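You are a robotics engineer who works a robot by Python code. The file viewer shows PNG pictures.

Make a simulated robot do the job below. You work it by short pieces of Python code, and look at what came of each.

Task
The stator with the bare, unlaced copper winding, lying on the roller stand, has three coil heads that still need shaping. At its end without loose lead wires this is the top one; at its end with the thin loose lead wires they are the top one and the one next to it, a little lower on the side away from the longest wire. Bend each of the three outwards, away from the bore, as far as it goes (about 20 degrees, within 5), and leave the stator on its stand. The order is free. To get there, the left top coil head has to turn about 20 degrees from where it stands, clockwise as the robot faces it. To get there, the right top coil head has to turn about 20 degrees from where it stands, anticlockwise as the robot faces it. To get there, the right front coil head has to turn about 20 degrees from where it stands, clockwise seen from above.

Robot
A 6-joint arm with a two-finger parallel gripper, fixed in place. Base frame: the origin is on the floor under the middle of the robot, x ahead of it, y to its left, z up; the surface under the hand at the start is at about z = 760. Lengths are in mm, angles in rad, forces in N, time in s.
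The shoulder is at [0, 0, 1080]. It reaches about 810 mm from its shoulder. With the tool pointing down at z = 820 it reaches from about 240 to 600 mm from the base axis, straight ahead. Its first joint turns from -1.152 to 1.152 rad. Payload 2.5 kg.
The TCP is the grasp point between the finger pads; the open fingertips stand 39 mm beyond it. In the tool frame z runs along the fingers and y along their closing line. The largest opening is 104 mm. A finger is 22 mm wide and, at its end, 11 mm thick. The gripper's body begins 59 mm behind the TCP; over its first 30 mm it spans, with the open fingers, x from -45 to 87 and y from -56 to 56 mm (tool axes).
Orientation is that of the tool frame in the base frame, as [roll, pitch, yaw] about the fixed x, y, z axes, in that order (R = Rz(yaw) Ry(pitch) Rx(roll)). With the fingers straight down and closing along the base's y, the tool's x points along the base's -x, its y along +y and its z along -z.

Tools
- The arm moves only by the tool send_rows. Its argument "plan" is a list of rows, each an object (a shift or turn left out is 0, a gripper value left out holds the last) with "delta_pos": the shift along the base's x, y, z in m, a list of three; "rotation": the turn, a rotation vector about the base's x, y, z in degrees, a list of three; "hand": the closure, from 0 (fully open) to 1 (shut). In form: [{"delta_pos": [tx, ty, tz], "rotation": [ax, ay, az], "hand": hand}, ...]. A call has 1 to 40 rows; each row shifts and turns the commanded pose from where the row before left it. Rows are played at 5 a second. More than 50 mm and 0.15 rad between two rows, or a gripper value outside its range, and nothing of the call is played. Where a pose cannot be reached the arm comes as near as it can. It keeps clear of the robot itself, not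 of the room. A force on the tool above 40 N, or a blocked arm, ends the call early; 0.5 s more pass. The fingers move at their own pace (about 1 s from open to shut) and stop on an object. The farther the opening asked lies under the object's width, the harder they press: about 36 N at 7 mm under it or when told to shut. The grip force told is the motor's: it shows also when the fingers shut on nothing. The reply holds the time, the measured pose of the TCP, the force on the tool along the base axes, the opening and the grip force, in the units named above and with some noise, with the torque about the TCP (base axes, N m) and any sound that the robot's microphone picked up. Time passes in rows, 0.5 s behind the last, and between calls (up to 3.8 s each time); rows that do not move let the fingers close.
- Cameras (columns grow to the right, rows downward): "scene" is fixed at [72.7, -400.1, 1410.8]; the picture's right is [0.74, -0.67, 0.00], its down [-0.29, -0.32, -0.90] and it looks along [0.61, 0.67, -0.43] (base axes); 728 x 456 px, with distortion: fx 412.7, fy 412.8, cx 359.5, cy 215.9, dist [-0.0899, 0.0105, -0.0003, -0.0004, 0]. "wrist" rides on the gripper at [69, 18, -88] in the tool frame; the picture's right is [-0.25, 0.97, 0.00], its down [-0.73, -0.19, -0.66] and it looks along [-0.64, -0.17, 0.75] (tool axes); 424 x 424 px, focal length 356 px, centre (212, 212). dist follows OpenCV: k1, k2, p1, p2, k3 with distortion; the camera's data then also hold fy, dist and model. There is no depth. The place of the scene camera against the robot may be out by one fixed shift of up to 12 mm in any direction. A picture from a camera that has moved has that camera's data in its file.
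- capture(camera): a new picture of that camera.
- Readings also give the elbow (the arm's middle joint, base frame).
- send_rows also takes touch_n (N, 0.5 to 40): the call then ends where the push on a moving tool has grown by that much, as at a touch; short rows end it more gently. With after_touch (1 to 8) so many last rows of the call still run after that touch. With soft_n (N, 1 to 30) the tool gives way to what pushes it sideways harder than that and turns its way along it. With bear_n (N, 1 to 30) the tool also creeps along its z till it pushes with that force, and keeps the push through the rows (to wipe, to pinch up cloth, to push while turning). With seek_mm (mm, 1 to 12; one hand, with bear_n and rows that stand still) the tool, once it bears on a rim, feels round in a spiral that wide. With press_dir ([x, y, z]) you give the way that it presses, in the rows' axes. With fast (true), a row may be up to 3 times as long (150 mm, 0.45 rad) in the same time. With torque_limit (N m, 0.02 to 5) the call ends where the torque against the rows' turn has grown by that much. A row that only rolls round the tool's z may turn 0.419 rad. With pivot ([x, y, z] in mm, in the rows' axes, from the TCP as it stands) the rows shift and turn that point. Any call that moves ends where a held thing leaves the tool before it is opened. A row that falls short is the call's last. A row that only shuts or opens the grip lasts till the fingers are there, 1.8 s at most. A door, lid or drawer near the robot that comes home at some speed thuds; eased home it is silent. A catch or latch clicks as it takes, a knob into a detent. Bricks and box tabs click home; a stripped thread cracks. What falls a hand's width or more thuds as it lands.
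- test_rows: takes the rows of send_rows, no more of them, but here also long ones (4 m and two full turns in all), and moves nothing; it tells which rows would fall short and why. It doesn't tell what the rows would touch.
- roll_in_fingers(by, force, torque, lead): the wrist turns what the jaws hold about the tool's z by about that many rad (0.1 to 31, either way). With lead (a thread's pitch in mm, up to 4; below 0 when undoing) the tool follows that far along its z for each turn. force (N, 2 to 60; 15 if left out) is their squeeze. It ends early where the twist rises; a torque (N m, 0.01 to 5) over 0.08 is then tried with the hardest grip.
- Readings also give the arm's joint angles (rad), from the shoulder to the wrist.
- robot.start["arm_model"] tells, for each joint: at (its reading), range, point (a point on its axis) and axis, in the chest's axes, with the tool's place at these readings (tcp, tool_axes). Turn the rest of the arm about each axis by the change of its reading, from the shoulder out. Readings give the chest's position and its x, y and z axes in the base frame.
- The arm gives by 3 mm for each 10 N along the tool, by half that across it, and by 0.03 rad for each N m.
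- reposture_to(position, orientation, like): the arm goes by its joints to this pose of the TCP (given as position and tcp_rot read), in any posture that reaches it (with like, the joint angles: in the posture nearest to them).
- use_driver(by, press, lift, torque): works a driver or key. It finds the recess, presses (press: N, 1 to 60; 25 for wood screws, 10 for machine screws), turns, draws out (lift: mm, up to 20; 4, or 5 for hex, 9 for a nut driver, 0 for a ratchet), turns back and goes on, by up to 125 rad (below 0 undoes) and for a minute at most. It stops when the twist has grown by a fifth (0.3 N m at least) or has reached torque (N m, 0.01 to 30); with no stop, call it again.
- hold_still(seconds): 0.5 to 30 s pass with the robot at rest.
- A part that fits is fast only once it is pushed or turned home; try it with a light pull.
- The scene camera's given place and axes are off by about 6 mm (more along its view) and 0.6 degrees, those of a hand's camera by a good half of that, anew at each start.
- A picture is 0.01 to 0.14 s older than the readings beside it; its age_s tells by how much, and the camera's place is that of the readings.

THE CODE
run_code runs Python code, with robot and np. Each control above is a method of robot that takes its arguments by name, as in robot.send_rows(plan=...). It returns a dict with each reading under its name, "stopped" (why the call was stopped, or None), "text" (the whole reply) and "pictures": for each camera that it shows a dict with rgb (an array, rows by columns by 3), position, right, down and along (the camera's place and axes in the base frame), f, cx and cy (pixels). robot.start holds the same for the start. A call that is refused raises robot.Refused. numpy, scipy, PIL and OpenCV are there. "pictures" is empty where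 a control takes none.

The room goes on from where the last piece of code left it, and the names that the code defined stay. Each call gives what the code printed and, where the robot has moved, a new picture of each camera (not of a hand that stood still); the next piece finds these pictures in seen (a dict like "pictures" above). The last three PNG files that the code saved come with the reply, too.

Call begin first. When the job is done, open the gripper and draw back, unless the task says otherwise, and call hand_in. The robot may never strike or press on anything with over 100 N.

Request:
begin()

```text
The code runs in /workdir/runs/start0.
t: 0.0
position: [407.5, 116.4, 1147.5]
tcp_rot: [3.14, 0.0, -3.14]
wrist_force: [0.5, 0.3, -0.4]
ft_torque: [-0.06, -0.01, 0.01]
width: 103.8
finger_force: 0.1
joint angles: [-0.276, 0.398, 0.0, 1.34, -0.51, 1.682, -0.234]
elbow: [148.0, 45.2, 1374.5]
chest position: [1.1, -0.8, 1080.9]
chest axes: [[1.0, -0.0002, 0.0], [0.0002, 1.0, 0.0], [0.0, 0.0, 1.0]]
at 0 s; pictures: scene, wrist
```

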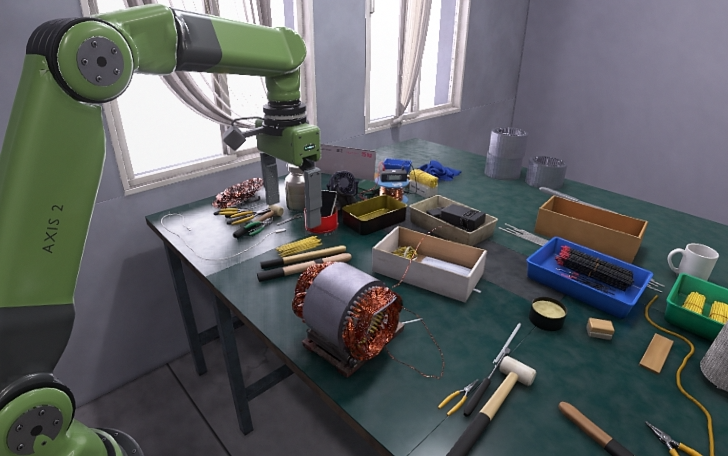

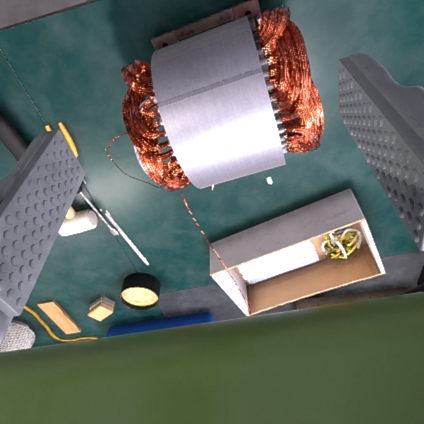

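```python
import numpy as np, cv2
from PIL import Image
s=robot.start
for k,v in s.items():
    if k!='pictures': print(k, v)
for c,p in s['pictures'].items():
    print(c,{k:v for k,v in p.items() if k!='rgb'})
im=Image.fromarray(s['pictures']['scene']['rgb']).crop((260,220,480,400)).resize((1100,900),Image.LANCZOS); im.save('a.png')
im=Image.fromarray(s['pictures']['wrist']['rgb']).crop((90,0,350,260)).resize((1040,1040),Image.LANCZOS); im.save('b.png')
```

```text
stopped None
text t: 0.0
position: [407.5, 116.4, 1147.5]
tcp_rot: [3.14, 0.0, -3.14]
wrist_force: [0.5, 0.3, -0.4]
ft_torque: [-0.06, -0.01, 0.01]
width: 103.8
finger_force: 0.1
joint angles: [-0.276, 0.398, 0.0, 1.34, -0.51, 1.682, -0.234]
elbow: [148.0, 45.2, 1374.5]
chest position: [1.1, -0.8, 1080.9]
chest axes: [[1.0, -0.0002, 0.0], [0.0002, 1.0, 0.0], [0.0, 0.0, 1.0]]
t 0.0
position [407.5, 116.4, 1147.5]
tcp_rot [3.14, 0.0, -3.14]
wrist_force [0.5, 0.3, -0.4]
ft_torque [-0.06, -0.01, 0.01]
width 103.8
finger_force 0.1
joint angles [-0.276, 0.398, 0.0, 1.34, -0.51, 1.682, -0.234]
elbow [148.0, 45.2, 1374.5]
chest position [1.1, -0.8, 1080.9]
chest axes [[1.0, -0.0002, 0.0], [0.0002, 1.0, 0.0], [0.0, 0.0, 1.0]]
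arm_model {'at': [-0.27663, 0.39724, 0.0, 1.33989, -0.50894, 1.6825, -0.2337], 'range': [[-1.11701, 1.11701], [-1.46608, 2.05949], [0.0, 0.0], [0.03491, 2.56563], [-2.86234, 2.86234], [-2.86234, 2.86234], [-3.00197, 3.00197]], 'point': [[0.0, 0.0, -115.0], [0.0, 0.0, 0.0], [36.9, 10.5, 91.3], [147.1, 41.8, 293.7], [233.4, 66.3, 306.4], [407.6, 115.7, 276.0], [407.7, 115.8, 212.0]], 'axis': [[0.0, 0.0, -1.0], [-0.2731, 0.962, 0.0], [0.0, 0.0, 0.0], [-0.2731, 0.962, 0.0], [0.9487, 0.2693, -0.1656], [0.2008, 0.843, -0.499], [0.0006, 0.0013, -1.0]], 'slides': [False, False, False, False, False, False, False], 'tcp': [407.7, 116.0, 67.5], 'tool_axes': [[-1.0, 0.0, -0.0006], [0.0, 1.0, 0.0013], [0.0006, 0.0013, -1.0]]}
scene {'position': array([  72.7, -400.1, 1410.8]), 'right': array([ 0.7393, -0.6734,  0.    ]), 'down': array([-0.292 , -0.3205, -0.9011]), 'along': array([ 0.6068,  0.6662, -0.4336]), 'f': 412.7, 'cx': 359.5, 'cy': 215.9, 'fy': 412.8, 'dist': array([-0.0899,  0.0105, -0.0003, -0.0004,  0.    ]), 'model': 'radial', 'age_s': 0.025}
wrist {'position': array([ 339.7,  134.2, 1234.9]), 'right': array([0.2541, 0.9671, 0.0014]), 'down': array([ 0.7289, -0.1925,  0.657 ]), 'along': array([ 0.6357, -0.1659, -0.7539]), 'f': 356.4, 'cx': 212.0, 'cy': 212.0, 'age_s': 0.034}
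at 0 s; pictures: a.png, b.png
```

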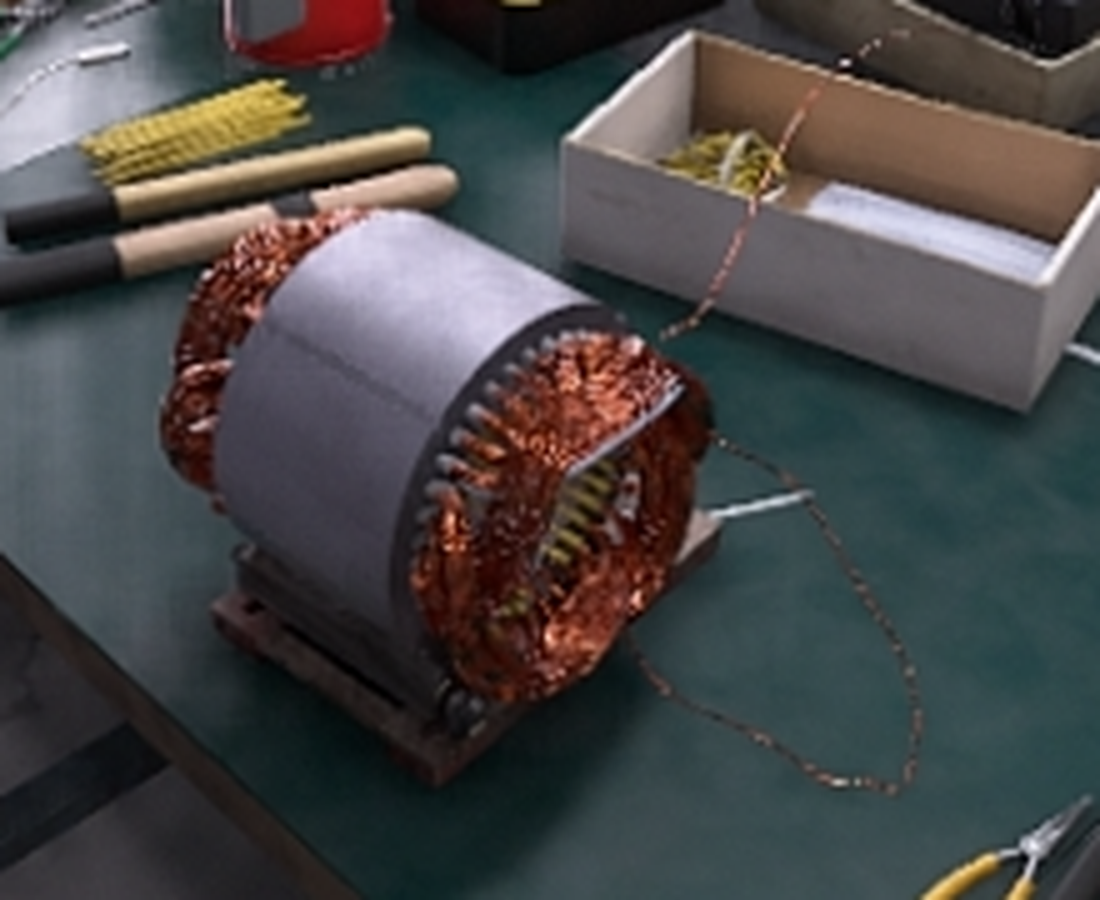

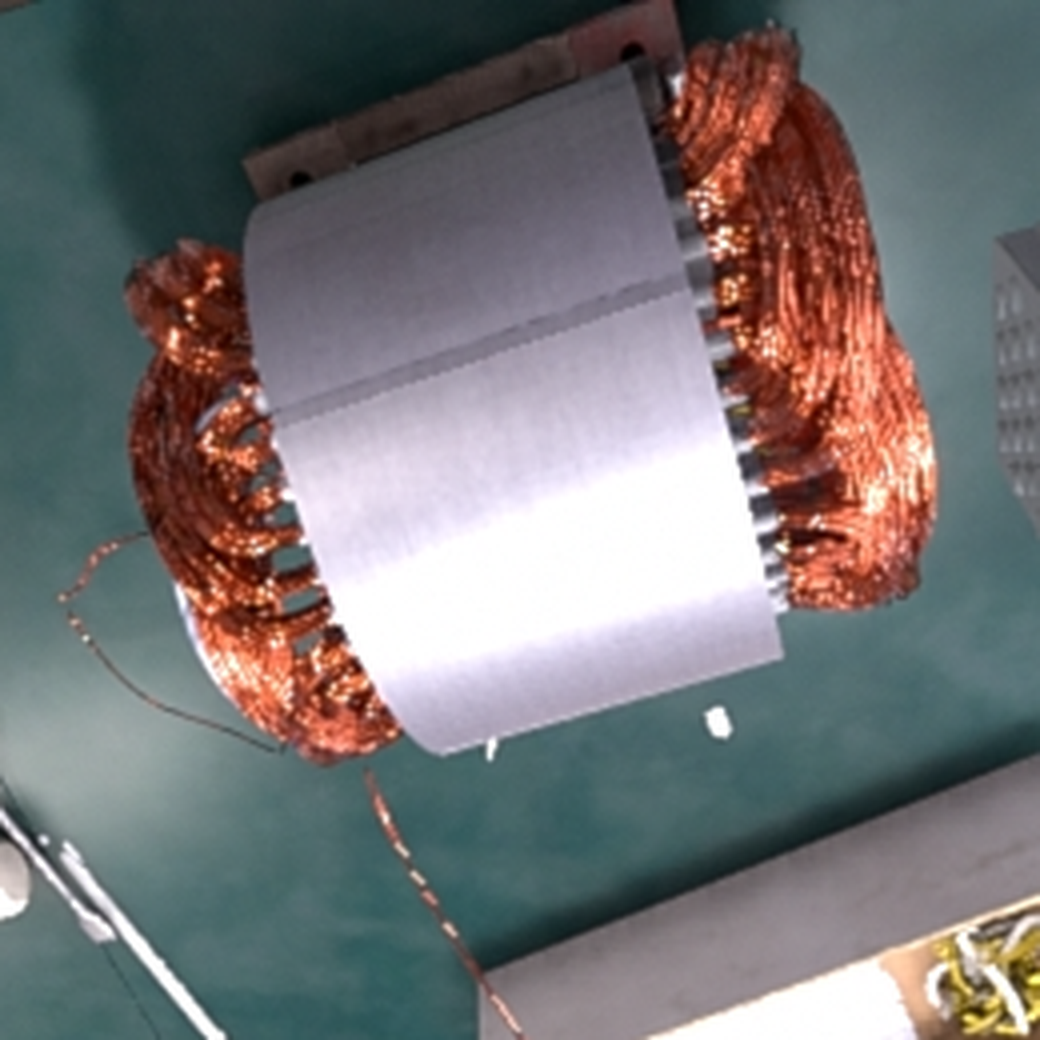

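```python
from scipy.spatial.transform import Rotation as Rot
def ray(p,u,v):
    if 'dist' in p:
        K=np.array([[p['f'],0,p['cx']],[0,p.get('fy',p['f']),p['cy']],[0,0,1]])
        xy=cv2.undistortPoints(np.array([[[u,v]]],float),K,np.array(p['dist']))[0,0]
    else: xy=((u-p['cx'])/p['f'],(v-p['cy'])/p['f'])
    d=p['along']+xy[0]*p['right']+xy[1]*p['down']
    return np.array(p['position'],float),d/np.linalg.norm(d)
def proj(p,X):
    X=np.atleast_2d(np.array(X,float))-p['position']
    x=X@p['right'];y=X@p['down'];z=X@p['along']
    x=x/z;y=y/z
    if 'dist' in p:
        k1,k2,p1,p2,k3=p['dist'];r2=x*x+y*y;g=1+k1*r2+k2*r2**2+k3*r2**3
        x,y=x*g+2*p1*x*y+p2*(r2+2*x*x),y*g+p1*(r2+2*y*y)+2*p2*x*y
    return np.c_[p['cx']+p['f']*x,p['cy']+p.get('fy',p['f'])*y]
def onz(p,u,v,z):
    o,d=ray(p,u,v);return o+d*(z-o[2])/d[2]
def onax(p,u,v,ax,val):
    o,d=ray(p,u,v);return o+d*(val-o[ax])/d[ax]
def tri(*obs):
    A=np.zeros((3,3));b=np.zeros(3);rs=[]
    for p,u,v in obs:
        o,d=ray(p,u,v);M=np.eye(3)-np.outer(d,d);A+=M;b+=M@o;rs.append((o,M))
    X=np.linalg.solve(A,b)
    return X.round(1),[round(float(np.linalg.norm(M@(X-o))),1) for o,M in rs]
S0=s['pictures']['scene'];W0=s['pictures']['wrist']
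sc=lambda x,y:(S0,260+x/5-.4,220+y/5-.4)
wr=lambda x,y:(W0,90+x/4-.4,y/4-.4)
print('seam right',tri(sc(440,415),wr(272,420)))
print('seam left',tri(sc(265,315),wr(685,282)))
print('base near right',tri(sc(435,765),wr(245,160)))
print('base near left',tri(sc(212,607),wr(672,-5)))
print('box',tri(sc(1045,290),wr(482,975)))
print(onz(*sc(435,785),760),onz(*sc(720,545),760),onz(*sc(215,630),760))
```

```text
seam right (array([456. ,  56.4, 949.8]), [3.2, 3.2])
seam left (array([446.7, 145.8, 952.8]), [1.3, 1.3])
base near right (array([436.9,  38. , 805.2]), [1.3, 1.3])
base near left (array([424.5, 161.8, 809. ]), [1.1, 1.1])
box (array([766.2,  18.4, 853. ]), [31.3, 31.3])
[458.59427702  62.3325565  760.        ] [651.38138713  82.46131592 760.        ] [444.3296599 194.9933561 760.       ]
at 0 s; pictures: none, as the robot has not moved
```

```python
last={'r':s}
def Rof(r): return Rot.from_euler('xyz',r['tcp_rot'])
def cur(): 
    r=last['r'];return np.array(r['position'],float),Rof(r)
def rows_to(p0,R0,p1,R1,step=40,astep=7.5,hand=None):
    dp=np.array(p1,float)-p0;rv=(R1*R0.inv()).as_rotvec(degrees=True)
    n=max(1,int(np.ceil(max(np.linalg.norm(dp)/step,np.linalg.norm(rv)/astep))))
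    rows=[]
    for i in range(n):
        d={'delta_pos':(dp/n/1000).tolist(),'rotation':(rv/n).tolist()}
        if hand is not None:d['hand']=hand
        rows.append(d)
    return rows
def brief(r):
    print('t',r['t'],'pos',r['position'],'rot',r['tcp_rot'],'F',r['wrist_force'],'T',r['ft_torque'],'w',r['width'],'ff',r['finger_force'],'stop',r['stopped'])
def send(rows,quiet=False,**k):
    r=robot.send_rows(plan=rows,**k);last['r']=r
    if not quiet:brief(r)
    return r
def goto(p,R=None,step=40,astep=7.5,hand=None,quiet=False,**k):
    p0,R0=cur()
    if R is None:R=R0
    rows=rows_to(p0,R0,p,R,step,astep,hand)
    while rows:
        r=send(rows[:40],quiet,**k);rows=rows[40:]
        if r['stopped']:break
    return r
def test(*poses):
    p0,R0=cur();rows=[]
    for p,R in poses:
        rows+=rows_to(p0,R0,p,R,150,20);p0,R0=np.array(p,float),R
    r=robot.test_rows(plan=rows);print(r['text']);return r
RD=Rot.from_matrix(np.array([[-1,0,0],[0,1,0],[0,0,-1.]]))
p0,R0=cur()
CAMP=R0.inv().apply(W0['position']-p0);CAMA=R0.inv().apply(W0['along'])
print(CAMP,CAMA)
def rz(a):return Rot.from_euler('z',a,degrees=True)
def rx(a):return Rot.from_euler('x',a,degrees=True)
def ry(a):return Rot.from_euler('y',a,degrees=True)
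def lookpose(T,R,dist):
    return np.array(T,float)-R.apply(CAMA)*dist-R.apply(CAMP)
Rr=rx(15)*rz(105)*RD
pr=lookpose([520,40,900],Rr,290);print(pr,Rr.apply(CAMA))
test(([480,-120,1140],Rr),(pr,Rr))
```

```text
[ 67.77156479  18.04713445 -87.37136799] [-0.63543497 -0.16811273  0.75363321]
[ 520.49431313 -110.32910769  995.52930925] [-0.00207825  0.82995171 -0.55783362]
every row is in reach
at 0 s; pictures: scene, wrist
```

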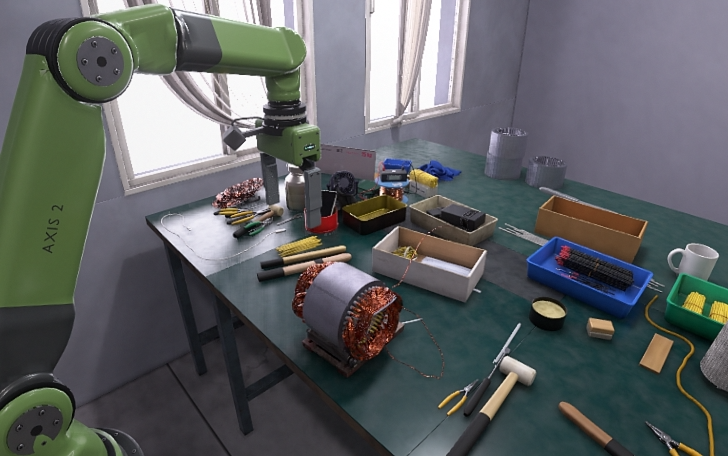

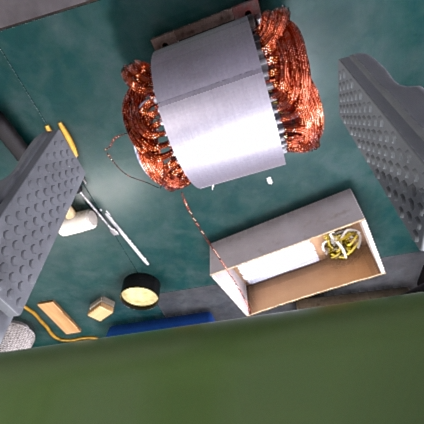

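```python
V={}
def snap(name,scale=2.5,save=True,rot=True):
    p=robot.capture(camera='wrist')['pictures']['wrist'];V[name]=p
    if save:
        im=Image.fromarray(p['rgb']).resize((int(424*scale),int(424*scale)),Image.LANCZOS)
        if rot: im=im.rotate(180)
        im.save(name+'.png')
    return p
def px(name,x,y,scale=2.5):
    # coordinates in the rotated, enlarged picture
    return (V[name],(424*scale-x-.5)/scale-.5+0,(424*scale-y-.5)/scale-.5)
Rr=rx(15)*rz(105)*RD
goto([490,-120,1140],Rr)
goto([510,-110,1060],Rr)
snap('r1')
```

```text
t 3.6 pos [488.7, -120.1, 1140.3] rot [-3.069, 0.256, -1.302] F [-0.6, 0.2, -0.6] T [-0.03, -0.01, 0.0] w 103.8 ff 0.0 stop None
t 4.8 pos [509.0, -109.8, 1060.8] rot [-3.071, 0.256, -1.302] F [-0.8, -0.1, -0.7] T [-0.01, 0.01, 0.02] w 103.8 ff 0.1 stop None
at 5 s; pictures: scene, wrist, r1.png
```

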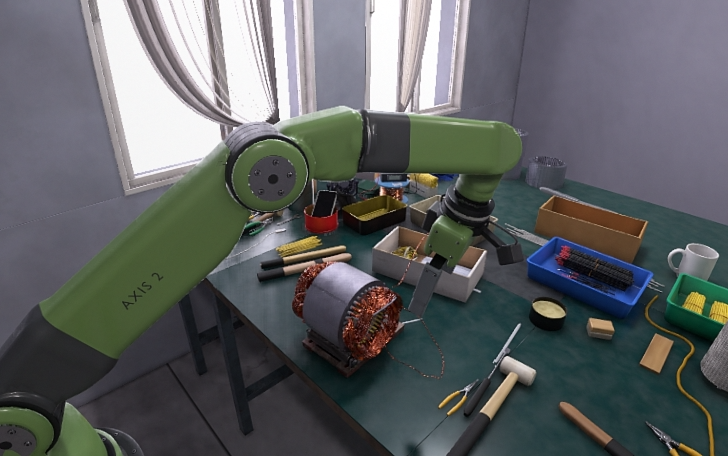

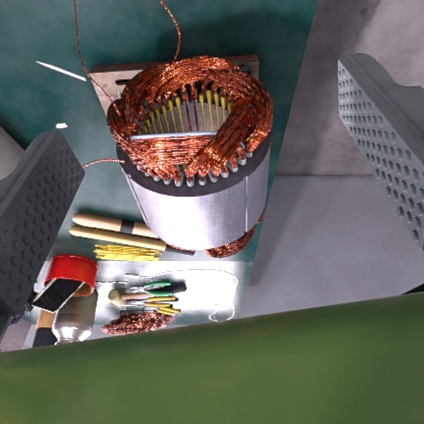

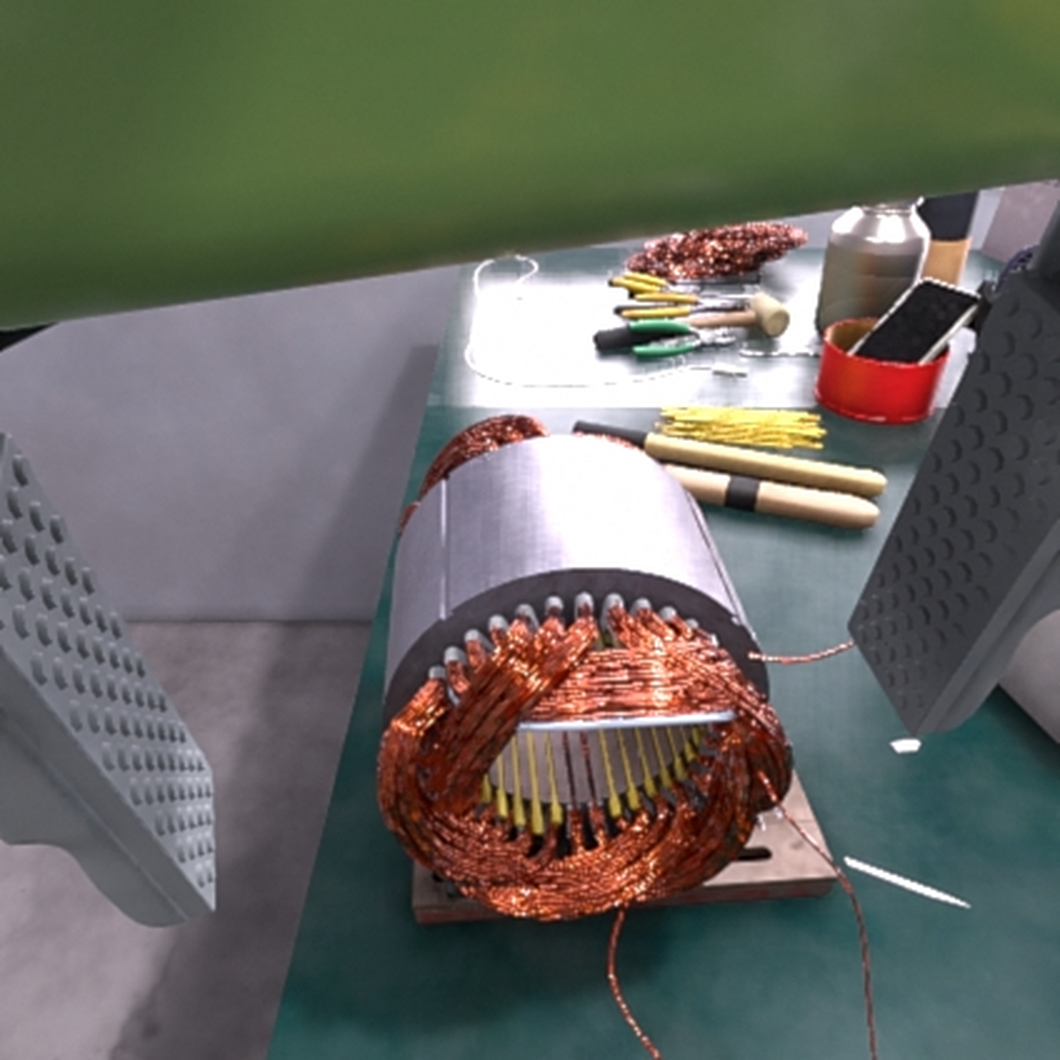

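```python
print('seam right',tri(sc(440,415),wr(272,420),px('r1',443,617)))
print('seam right',tri(wr(272,420),px('r1',443,617)))
print('seam left',tri(wr(685,282),px('r1',444,481)))
print('base near right',tri(wr(245,160),px('r1',416,908)))
print('base far right',tri(sc(722,520),px('r1',837,880)))
print('loop',tri(sc(897,790),wr(62,600)))
print('white tip',tri(sc(812,494),px('r1',970,907)))
print('paper end',tri(sc(680,385),px('r1',733,715)))
print('paper end2',tri(sc(568,472),px('r1',520,727)))
print('wire',tri(sc(660,338),px('r1',750,657),wr(368,772)))
print('wire tip',tri(sc(905,33),wr(*( (247-90)*4,290*4))))
```

```text
seam right (array([469.4,  56.3, 928.4]), [15.4, 9.1, 13.6])
seam right (array([471.9,  50.2, 916.1]), [5.8, 5.8])
seam left (array([464.7, 149.5, 914.8]), [5.0, 5.0])
base near right (array([451.7,  31.9, 764.1]), [7.2, 7.2])
base far right (array([649.2,  65.4, 770.7]), [16.3, 16.3])
loop (array([564. , -83. , 791.7]), [3.8, 3.8])
white tip (array([713.9,  63.6, 751.8]), [15.9, 15.9])
paper end (array([586.2,  47. , 890.7]), [12.3, 12.3])
paper end2 (array([506.3,  29.9, 901. ]), [11.7, 11.7])
wire (array([577.1,  42.9, 920.1]), [15.9, 13.7, 8.3])
wire tip (array([731.1,  78.5, 976.5]), [27.0, 27.0])
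at 5 s; pictures: none, as the robot has not moved
```

```python
POSE={}
def view(name,p,R,save=True,**k):
    r=goto(p,R,**k)
    r=robot.hold_still(seconds=0.5);last['r']=r
    POSE[name]=cur()
    return snap(name,save=save)
R2=rz(5)*rx(35)*rz(105)*RD
p2=lookpose([545,35,905],R2,250);print(p2)
R3=rz(5)*rx(52)*rz(105)*RD
p3=lookpose([545,35,900],R3,250);print(p3)
test((p2,R2),(p3,R3))
POSE['r1']=cur()
```

```text
[557.18510094 -99.55854226 933.73932665]
[ 557.40290024 -102.04799963  887.98164998]
would fall short: row 2, 3 (row 2: joint 6 at its end (1 is at the shoulder); short by 16.0 mm and 0.035 rad; no clear posture reaches the last pose from here; it does with the tool turned by [0.157, -0.297, -0.401] rad about the base axes)
at 5 s; pictures: scene, wrist
```

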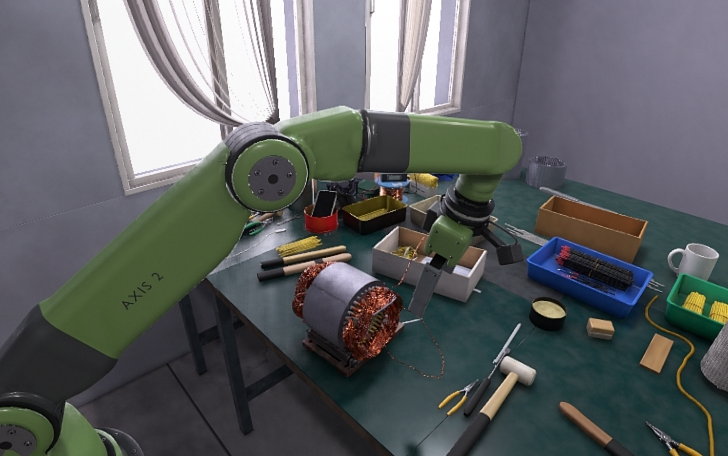

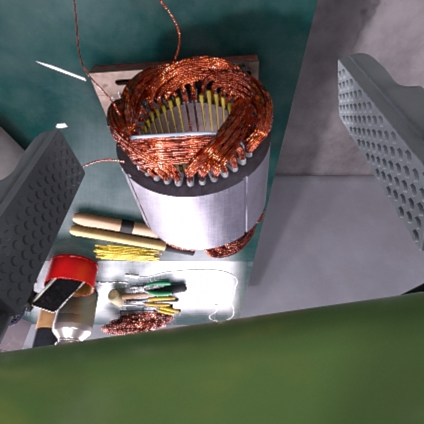

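```python
from scipy.optimize import least_squares
AM=s['arm_model'];CH=np.array(s['chest position'])
at=np.array(AM['at']);PT=np.array(AM['point']);AX=np.array(AM['axis']);RG=np.array(AM['range'])
J=[0,1,3,4,5,6]
TA=np.array(AM['tool_axes']).T
def fk(q,pts=False):
    R=np.eye(3);t=np.zeros(3);P=[]
    for j in J:
        P.append(R@PT[j]+t+CH)
        Rj=Rot.from_rotvec(AX[j]/np.linalg.norm(AX[j])*(q[j]-at[j])).as_matrix()
        t=R@(PT[j]-Rj@PT[j])+t;R=R@Rj
    p=R@np.array(AM['tcp'])+t+CH
    if pts:return p,Rot.from_matrix(R@TA),np.array(P)
    return p,Rot.from_matrix(R@TA)
def ik(p,R,q0=None):
    if q0 is None:q0=np.array(last['r']['joint angles'])
    def f(x):
        q=np.zeros(7);q[J]=x;pp,RR=fk(q)
        return np.r_[pp-p,(RR*R.inv()).as_rotvec()*300]
    x0=np.clip(np.array(q0)[J],RG[J,0]+1e-3,RG[J,1]-1e-3)
    o=least_squares(f,x0,bounds=(RG[J,0],RG[J,1]));q=np.zeros(7);q[J]=o.x
    return q.round(3),round(float(np.linalg.norm(o.fun)),1)
q=last['r']['joint angles'];print(q,fk(q)[0],cur()[0],(fk(q)[1]*cur()[1].inv()).magnitude())
print(ik(p2,R2),ik(p3,R3))
print(fk(q,True)[2].round())
```

```text
[0.312, 0.843, 0.0, 0.895, -0.311, 1.799, -2.737] [ 510.38210492 -110.94695323 1060.6950907 ] [ 509.  -109.8 1060.8] 0.003105249984476859
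(array([ 0.366,  1.404,  0.   ,  0.282, -0.183,  2.125, -3.002]), 4.9) (array([ 0.417,  1.603,  0.   ,  0.136,  0.021,  2.194, -3.002]), 37.1)
[[ 1.000e+00 -1.000e+00  9.660e+02]
 [ 1.000e+00 -1.000e+00  1.081e+03]
 [ 2.530e+02 -8.200e+01  1.280e+03]
 [ 3.380e+02 -1.100e+02  1.293e+03]
 [ 5.110e+02 -1.650e+02  1.262e+03]
 [ 5.110e+02 -1.490e+02  1.200e+03]]
at 5 s; pictures: none, as the robot has not moved
```

```python
CAMR=Rof(s).inv().apply(W0['right']);CAMD=Rof(s).inv().apply(W0['down'])
def campose(C,T,roll,uv=(205,160)):
    a=CAMA+CAMR*(uv[0]-212)/356+CAMD*(uv[1]-212)/356;a/=np.linalg.norm(a)
    d=np.array(T,float)-C;d/=np.linalg.norm(d)
    up=np.array([0,0,1.]) if abs(d[2])<.95 else np.array([1.,0,0])
    R,_=Rot.align_vectors([d,up],[a,CAMD],weights=[np.inf,1])
    R=Rot.from_rotvec(d*np.radians(roll))*R
    return np.array(C,float)-R.apply(CAMP),R
q0=np.array(last['r']['joint angles'])
for C,T in [([555,-200,900],[540,40,870]),([520,-190,960],[540,40,880]),([510,400,900],[525,160,870])]:
    for roll in range(-120,121,30):
        p,R=campose(np.array(C),T,roll)
        print(C,roll,p.round(),R.apply([0,0,1]).round(2),ik(p,R,q0 if C[1]<0 else s['joint angles']))
```

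```text
[555, -200, 900] -120 [539. -91. 879.] [0.42 0.89 0.15] (array([ 0.103,  1.622,  0.   ,  0.035,  0.516,  0.758, -3.002]), 425.0)
[555, -200, 900] -90 [536. -91. 884.] [ 0.49  0.86 -0.12] (array([ 0.251,  1.596,  0.   ,  0.035,  0.543,  1.251, -3.002]), 317.1)
[555, -200, 900] -60 [537. -90. 890.] [ 0.41  0.83 -0.39] (array([ 0.33 ,  1.615,  0.   ,  0.035,  0.447,  1.578, -3.002]), 206.4)
[555, -200, 900] -30 [540. -89. 895.] [ 0.21  0.79 -0.58] (array([ 0.378,  1.629,  0.   ,  0.035,  0.257,  1.9  , -3.002]), 103.1)
[555, -200, 900] 0 [546. -88. 898.] [-0.06  0.76 -0.64] (array([ 0.398,  1.554,  0.   ,  0.202,  0.   ,  2.182, -3.002]), 25.6)
[555, -200, 900] 30 [552. -88. 897.] [-0.33  0.76 -0.56] (array([ 0.387,  1.576,  0.   ,  0.184, -0.327,  2.584, -2.911]), 57.8)
[555, -200, 900] 60 [557. -88. 894.] [-0.53  0.77 -0.36] (array([ 0.378,  1.575,  0.   ,  0.295, -0.527,  2.862, -2.745]), 104.4)
[555, -200, 900] 90 [560. -89. 888.] [-0.59  0.8  -0.09] (array([ 0.386,  1.575,  0.   ,  0.469, -0.388,  2.862, -2.302]), 143.6)
[555, -200, 900] 120 [559. -89. 882.] [-0.51  0.84  0.18] (array([ 0.407,  1.651,  0.   ,  0.497, -0.108,  2.862, -1.706]), 159.1)
[520, -190, 960] -120 [520. -87. 916.] [ 0.55  0.83 -0.03] (array([ 0.572,  1.293,  0.   ,  1.34 , -0.983, -1.864, -1.352]), 0.0)
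[520, -190, 960] -90 [517. -85. 922.] [ 0.61  0.74 -0.29] (array([ 0.041,  0.73 ,  0.   ,  1.583,  0.388,  0.274, -3.002]), 289.3)
[520, -190, 960] -60 [518. -83. 927.] [ 0.52  0.66 -0.54] (array([ 0.201,  0.851,  0.   ,  1.334,  0.427,  0.797, -3.002]), 188.2)
[520, -190, 960] -30 [522. -82. 932.] [ 0.31  0.61 -0.73] (array([ 0.324,  0.959,  0.   ,  1.207,  0.379,  1.179, -3.002]), 77.5)
[520, -190, 960] 0 [527. -81. 935.] [ 0.04  0.62 -0.79] (array([ 0.383,  1.112,  0.   ,  0.953,  0.151,  1.635, -2.862]), 0.0)
[520, -190, 960] 30 [533. -82. 934.] [-0.23  0.67 -0.71] (array([ 0.365,  1.482,  0.   ,  0.184, -0.366,  2.51 , -2.672]), 14.7)
[520, -190, 960] 60 [538. -83. 931.] [-0.41  0.75 -0.52] (array([ 0.377,  1.518,  0.   ,  0.23 , -0.571,  2.862, -2.539]), 58.0)
[520, -190, 960] 90 [541. -85. 925.] [-0.47  0.84 -0.26] (array([ 0.405,  1.519,  0.   ,  0.41 , -0.406,  2.862, -2.114]), 88.8)
[520, -190, 960] 120 [540. -87. 920.] [-0.38  0.92 -0.01] (array([ 0.44 ,  1.587,  0.   ,  0.459, -0.154,  2.862, -1.588]), 95.5)
[510, 400, 900] -120 [526. 291. 879.] [-0.42 -0.89  0.15] (array([-0.71 ,  1.591,  0.   ,  0.549, -2.304,  2.862, -1.314]), 222.2)
[510, 400, 900] -90 [529. 291. 884.] [-0.49 -0.86 -0.12] (array([-0.681,  1.536,  0.   ,  0.478, -2.022,  2.862, -0.692]), 199.7)
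[510, 400, 900] -60 [528. 290. 890.] [-0.41 -0.83 -0.39] (array([-0.674,  1.545,  0.   ,  0.299, -1.914,  2.862, -0.239]), 156.7)
[510, 400, 900] -30 [525. 289. 895.] [-0.21 -0.79 -0.58] (array([-0.694,  1.554,  0.   ,  0.184, -1.689,  2.601,  0.396]), 109.7)
[510, 400, 900] 0 [519. 288. 898.] [ 0.06 -0.76 -0.64] (array([-0.735,  1.551,  0.   ,  0.184, -1.555,  2.293,  1.05 ]), 62.7)
[510, 400, 900] 30 [513. 288. 897.] [ 0.33 -0.76 -0.56] (array([-0.793,  1.591,  0.   ,  0.184, -1.63 ,  2.119,  1.615]), 24.8)
[510, 400, 900] 60 [508. 288. 894.] [ 0.53 -0.77 -0.36] (array([-0.848,  1.672,  0.   ,  0.184, -1.845,  2.068,  2.145]), 6.4)
[510, 400, 900] 90 [505. 289. 888.] [ 0.59 -0.8  -0.09] (array([-0.877,  1.773,  0.   ,  0.184,  2.491, -2.15 ,  0.955]), 13.8)
[510, 400, 900] 120 [506. 289. 882.] [ 0.51 -0.84  0.18] (array([-0.873,  1.856,  0.   ,  0.184,  2.424, -2.358,  1.557]), 44.2)
at 5 s; pictures: none, as the robot has not moved
```

```python
pa,Ra=campose(np.array([520,-190,970]),[540,40,880],0)
print(ik(pa,Ra))
view('r2',pa,Ra)
for C in ([470,-160,900],[500,-150,910],[430,-140,940]):
  for roll in (-15,0,15):
    p,R=campose(np.array(C),[535,40,875],roll);print(C,roll,p.round(),ik(p,R))
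```

```text
(array([ 0.374,  1.088,  0.   ,  0.963,  0.125,  1.619, -2.833]), 0.0)
t 6.1 pos [531.0, -81.8, 939.9] rot [-2.97, 0.596, -1.326] F [-0.7, -0.2, 0.2] T [-0.03, -0.01, 0.0] w 103.8 ff 0.1 stop None
[470, -160, 900] -15 [500. -52. 897.] (array([ 0.382,  1.01 ,  0.   ,  1.38 ,  0.67 ,  1.192, -3.002]), 50.3)
[470, -160, 900] 0 [503. -53. 898.] (array([ 0.425,  1.063,  0.   ,  1.364,  0.618,  1.348, -2.985]), 0.0)
[470, -160, 900] 15 [506. -54. 899.] (array([ 0.419,  1.157,  0.   ,  1.152,  0.419,  1.584, -2.724]), 0.0)
[500, -150, 910] -15 [515. -39. 901.] (array([ 0.337,  1.05 ,  0.   ,  1.262,  0.548,  1.264, -3.002]), 39.2)
[500, -150, 910] 0 [518. -40. 902.] (array([ 0.367,  1.11 ,  0.   ,  1.188,  0.45 ,  1.447, -2.923]), 0.0)
[500, -150, 910] 15 [521. -40. 902.] (array([ 0.358,  1.225,  0.   ,  0.934,  0.25 ,  1.726, -2.69 ]), 0.0)
[430, -140, 940] -15 [481. -43. 917.] (array([ 0.342,  0.792,  0.   ,  1.759,  0.953,  0.813, -3.002]), 15.8)
[430, -140, 940] 0 [484. -44. 918.] (array([ 0.366,  0.846,  0.   ,  1.66 ,  0.768,  0.976, -2.741]), 0.0)
[430, -140, 940] 15 [486. -46. 918.] (array([ 0.38 ,  0.924,  0.   ,  1.494,  0.561,  1.201, -2.462]), 0.0)
at 7 s; pictures: scene, wrist, r2.png
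```

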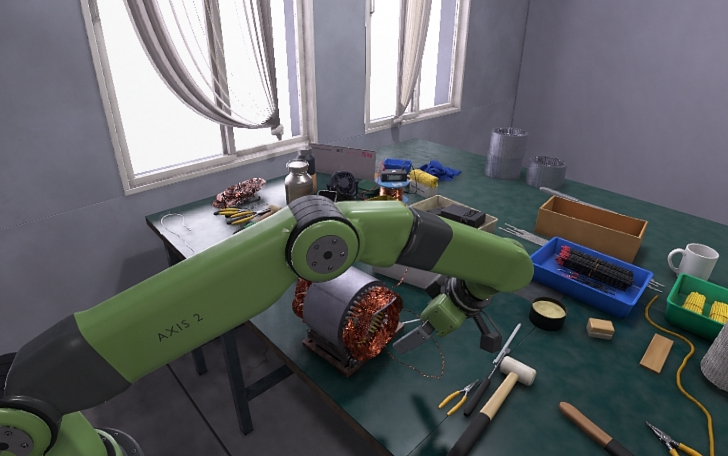

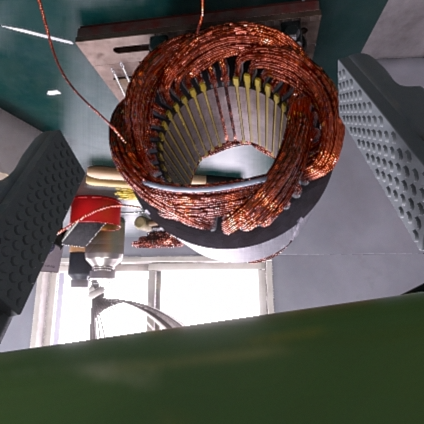

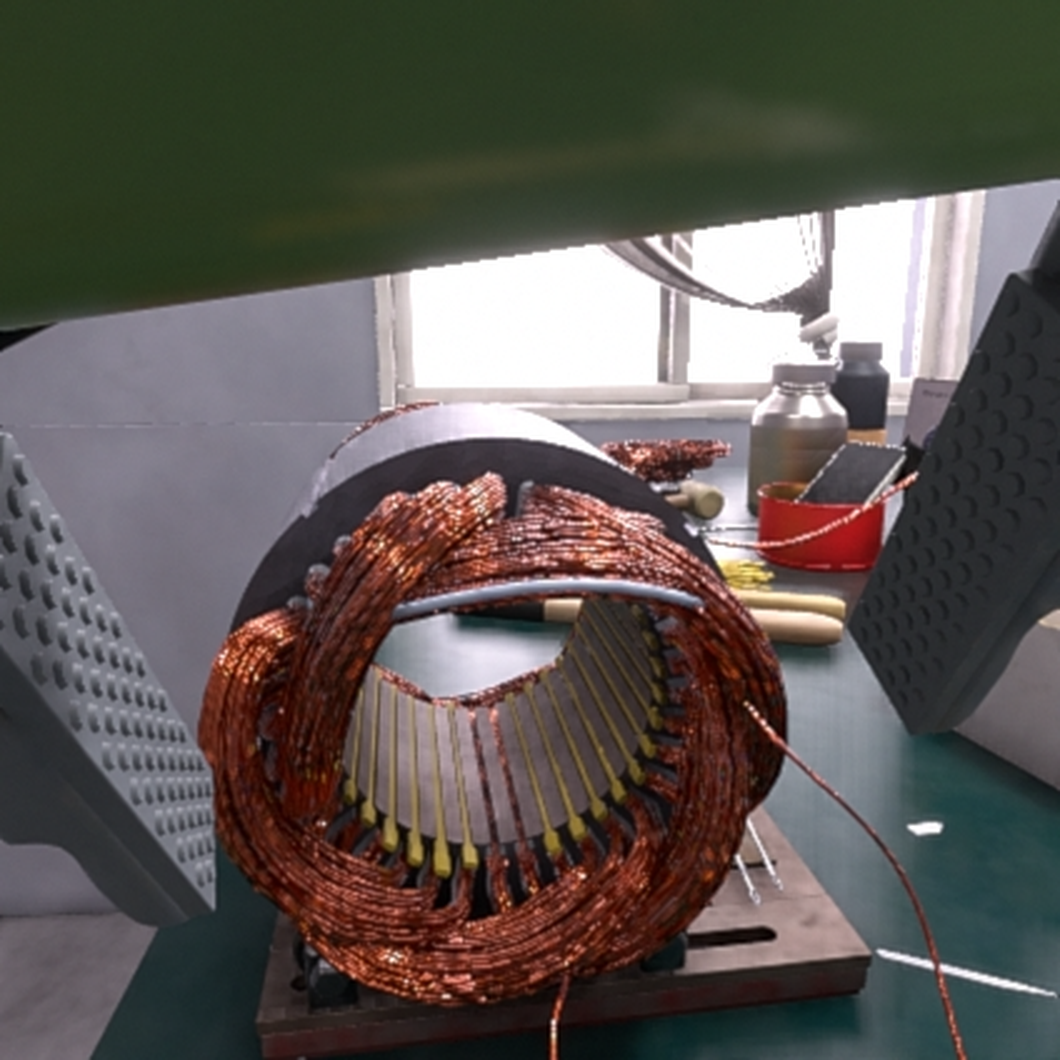

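```python
pa,Ra=campose(np.array([495,-185,905]),[535,40,865],5);print(pa,ik(pa,Ra))
pb,Rb=campose(np.array([410,-160,950]),[525,40,870],0);print(pb,ik(pb,Rb))
view('r3',pa,Ra)
view('r4',pb,Rb)
```

```text
[513.51595017 -74.76461296 897.40006366] (array([ 0.428,  1.185,  0.   ,  1.035,  0.311,  1.618, -2.887]), 0.0)
[462.56228912 -64.39881528 924.50374062] (array([ 0.416,  0.802,  0.   ,  1.71 ,  0.707,  0.983, -2.75 ]), 0.0)
t 7.3 pos [512.3, -76.9, 895.0] rot [-2.99, 0.821, -1.455] F [-0.1, 0.4, -0.7] T [0.02, -0.01, 0.0] w 103.8 ff 0.2 stop None
t 8.8 pos [466.0, -63.7, 922.1] rot [-2.936, 0.642, -1.744] F [0.4, 0.6, -0.1] T [0.0, 0.01, -0.01] w 103.8 ff 0.0 stop None
at 9 s; pictures: scene, wrist, r3.png, r4.png
```

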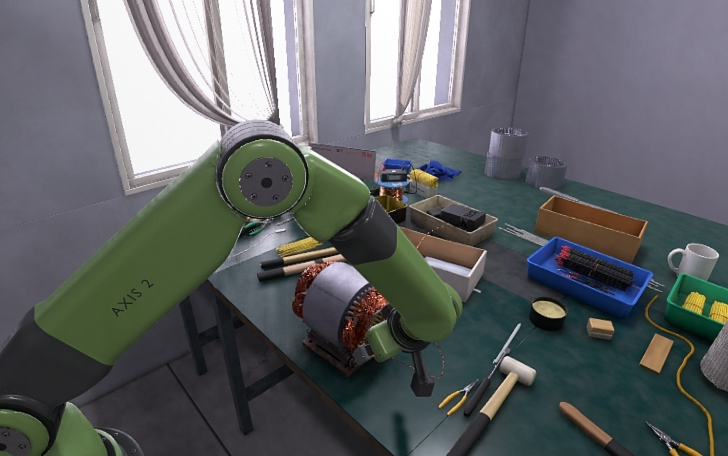

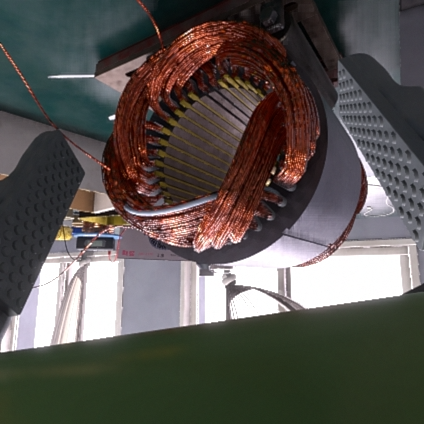

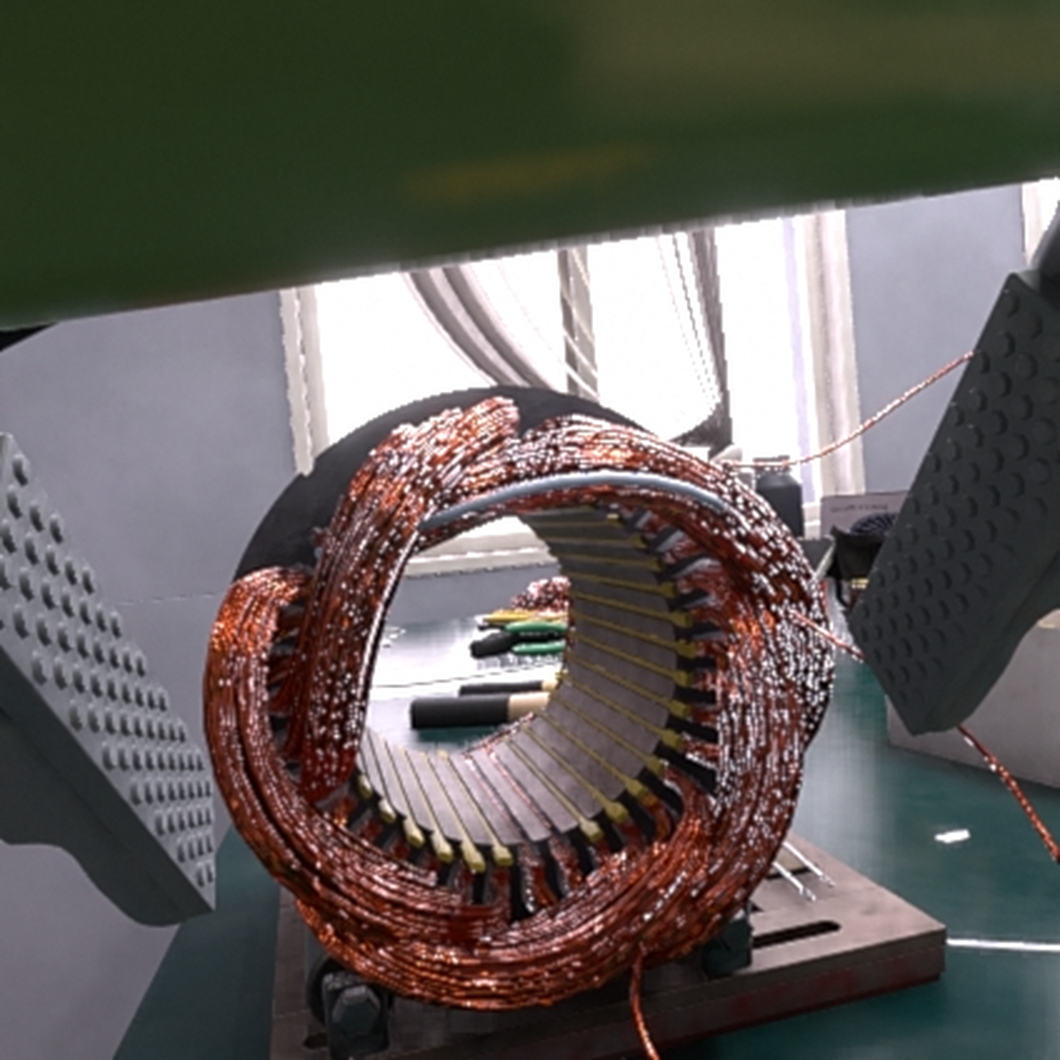

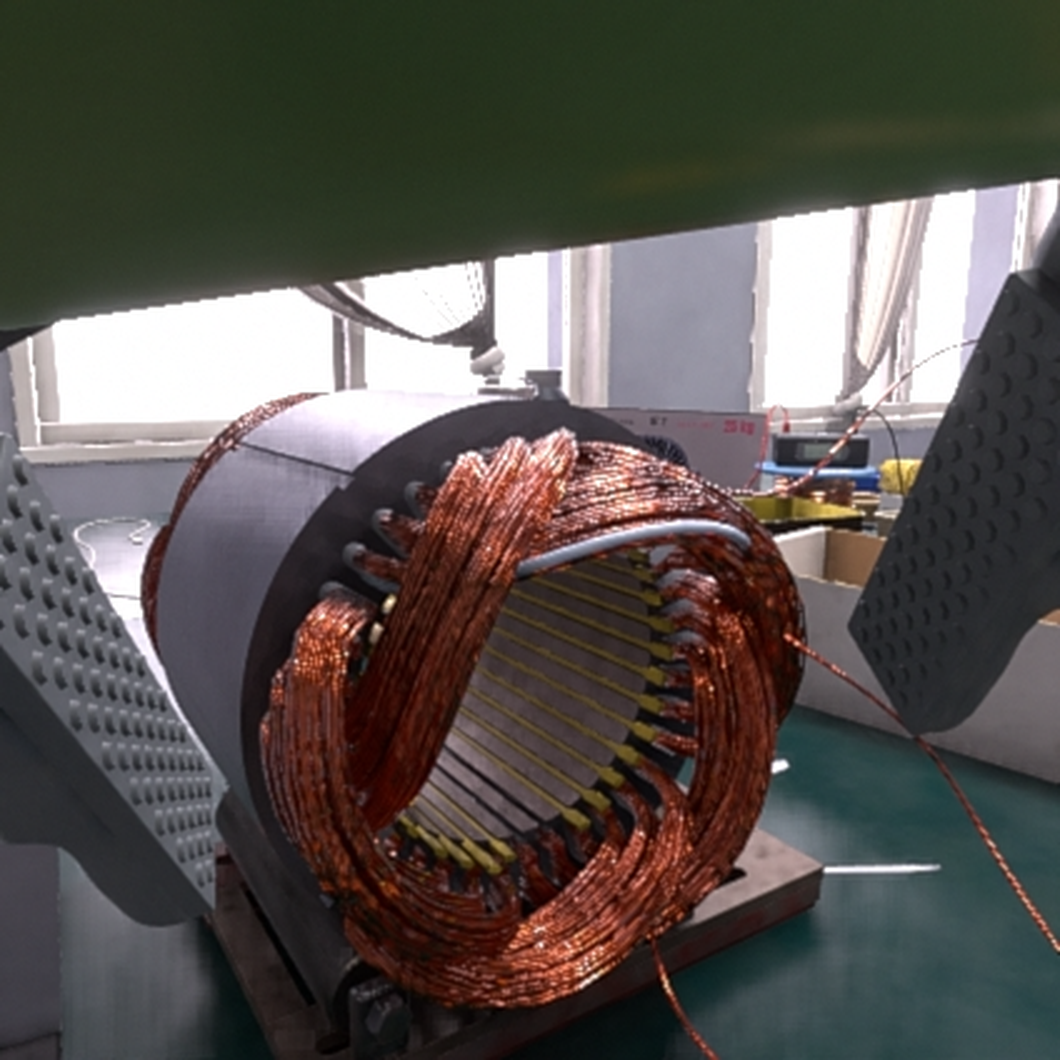

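```python
goto([450,-80,1080],rz(75)*RD)
pt,Rt=campose(np.array([490,60,1190]),[530,100,900],0);print(pt,Rt.apply([0,0,1]),Rt.apply([1,0,0]),ik(pt,Rt))
for C,T in [([470,370,970],[515,170,880]),([470,380,905],[515,170,865]),([390,350,950],[510,170,870])]:
    for roll in (0,15,30,45):
        p,R=campose(np.array(C),T,roll)
        print(C,roll,p.round(),R.apply([0,0,1]).round(2),ik(p,R,s['joint angles']))
Rt=ry(25)*rz(15)*RD
pt=lookpose([560,100,900],Rt,290);print(pt,ik(pt,Rt,s['joint angles']))
```

```text
t 11.1 pos [449.0, -78.7, 1083.1] rot [-3.14, -0.003, -1.837] F [-0.1, 0.6, 0.0] T [0.0, 0.01, 0.02] w 103.8 ff 0.0 stop None
[ 516.62305893   76.9355813  1082.49726134] [-0.42273498  0.13857796 -0.89559549] [-0.87473667 -0.32074671  0.36325927] (array([-0.079,  1.108,  0.   ,  0.339, -1.093,  2.862, -1.448]), 29.8)
[470, 370, 970] 0 [495. 266. 936.] [ 0.14 -0.54 -0.83] (array([-0.682,  1.38 ,  0.   ,  0.317, -1.244,  2.095,  1.041]), 0.0)
[470, 370, 970] 15 [492. 266. 936.] [ 0.27 -0.51 -0.81] (array([-0.71 ,  1.162,  0.   ,  0.814, -1.108,  1.633,  1.665]), 0.0)
[470, 370, 970] 30 [489. 265. 935.] [ 0.4  -0.51 -0.76] (array([-0.744,  1.083,  0.   ,  1.037, -1.175,  1.427,  2.123]), 0.0)
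[470, 370, 970] 45 [487. 265. 934.] [ 0.52 -0.52 -0.68] (array([-0.781,  1.057,  0.   ,  1.173, -1.32 ,  1.344,  2.545]), 0.0)
[470, 380, 905] 0 [495. 271. 896.] [ 0.17 -0.71 -0.69] (array([-0.742,  1.552,  0.   ,  0.184, -1.506,  2.224,  1.004]), 17.6)
[470, 380, 905] 15 [492. 271. 896.] [ 0.3  -0.68 -0.66] (array([-0.769,  1.442,  0.   ,  0.459, -1.414,  1.949,  1.5  ]), 0.0)
[470, 380, 905] 30 [489. 270. 896.] [ 0.43 -0.67 -0.61] (array([-0.8  ,  1.312,  0.   ,  0.803, -1.414,  1.685,  2.033]), 0.0)
[470, 380, 905] 45 [487. 270. 894.] [ 0.54 -0.66 -0.52] (array([-0.831,  1.279,  0.   ,  0.964, -1.528,  1.597,  2.442]), 0.0)
[390, 350, 950] 0 [452. 261. 922.] [ 0.35 -0.49 -0.8 ] (array([-0.765,  1.014,  0.   ,  1.212, -1.091,  1.349,  1.472]), 0.0)
[390, 350, 950] 15 [449. 259. 922.] [ 0.47 -0.42 -0.78] (array([-0.78 ,  0.937,  0.   ,  1.41 , -1.175,  1.129,  1.93 ]), 0.0)
[390, 350, 950] 30 [447. 258. 922.] [ 0.58 -0.37 -0.72] (array([-0.802,  0.895,  0.   ,  1.567, -1.368,  1.002,  2.425]), 0.0)
[390, 350, 950] 45 [444. 257. 920.] [ 0.69 -0.33 -0.64] (array([-0.829,  0.891,  0.   ,  1.683, -1.626,  0.991,  2.92 ]), 0.0)
[ 506.24627877   99.50568687 1069.80938431] (array([-0.167,  1.121,  0.   ,  0.346, -1.214,  2.862, -1.365]), 23.9)
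at 11 s; pictures: scene, wrist
```

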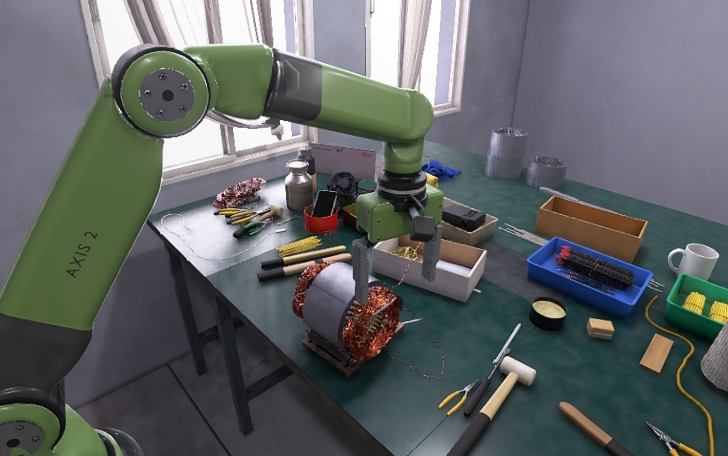

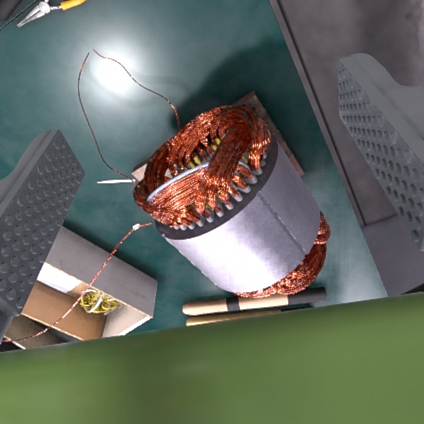

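```python
POSE['r5']=cur();snap('r5',save=False)
Rt=ry(18)*rz(15)*RD
for nm,p in (('t1',[485,30,1050]),('t2',[475,170,1050])):
    print(ik(np.array(p),Rt,s['joint angles']))
    view(nm,p,Rt)
```

```text
(array([-0.056,  0.914,  0.   ,  0.803, -0.735,  2.16 , -0.958]), 0.0)
t 13.5 pos [485.6, 29.5, 1048.3] rot [3.052, -0.303, -2.869] F [-0.1, 0.0, 0.0] T [0.0, 0.0, -0.01] w 103.8 ff 0.1 stop None
(array([-0.307,  1.009,  0.   ,  0.609, -0.745,  2.301, -0.786]), 0.0)
t 15.3 pos [473.5, 171.0, 1049.4] rot [3.06, -0.307, -2.868] F [-0.1, -0.2, -0.1] T [0.01, 0.0, -0.03] w 103.8 ff 0.1 stop None
at 16 s; pictures: scene, wrist, t1.png, t2.png
```

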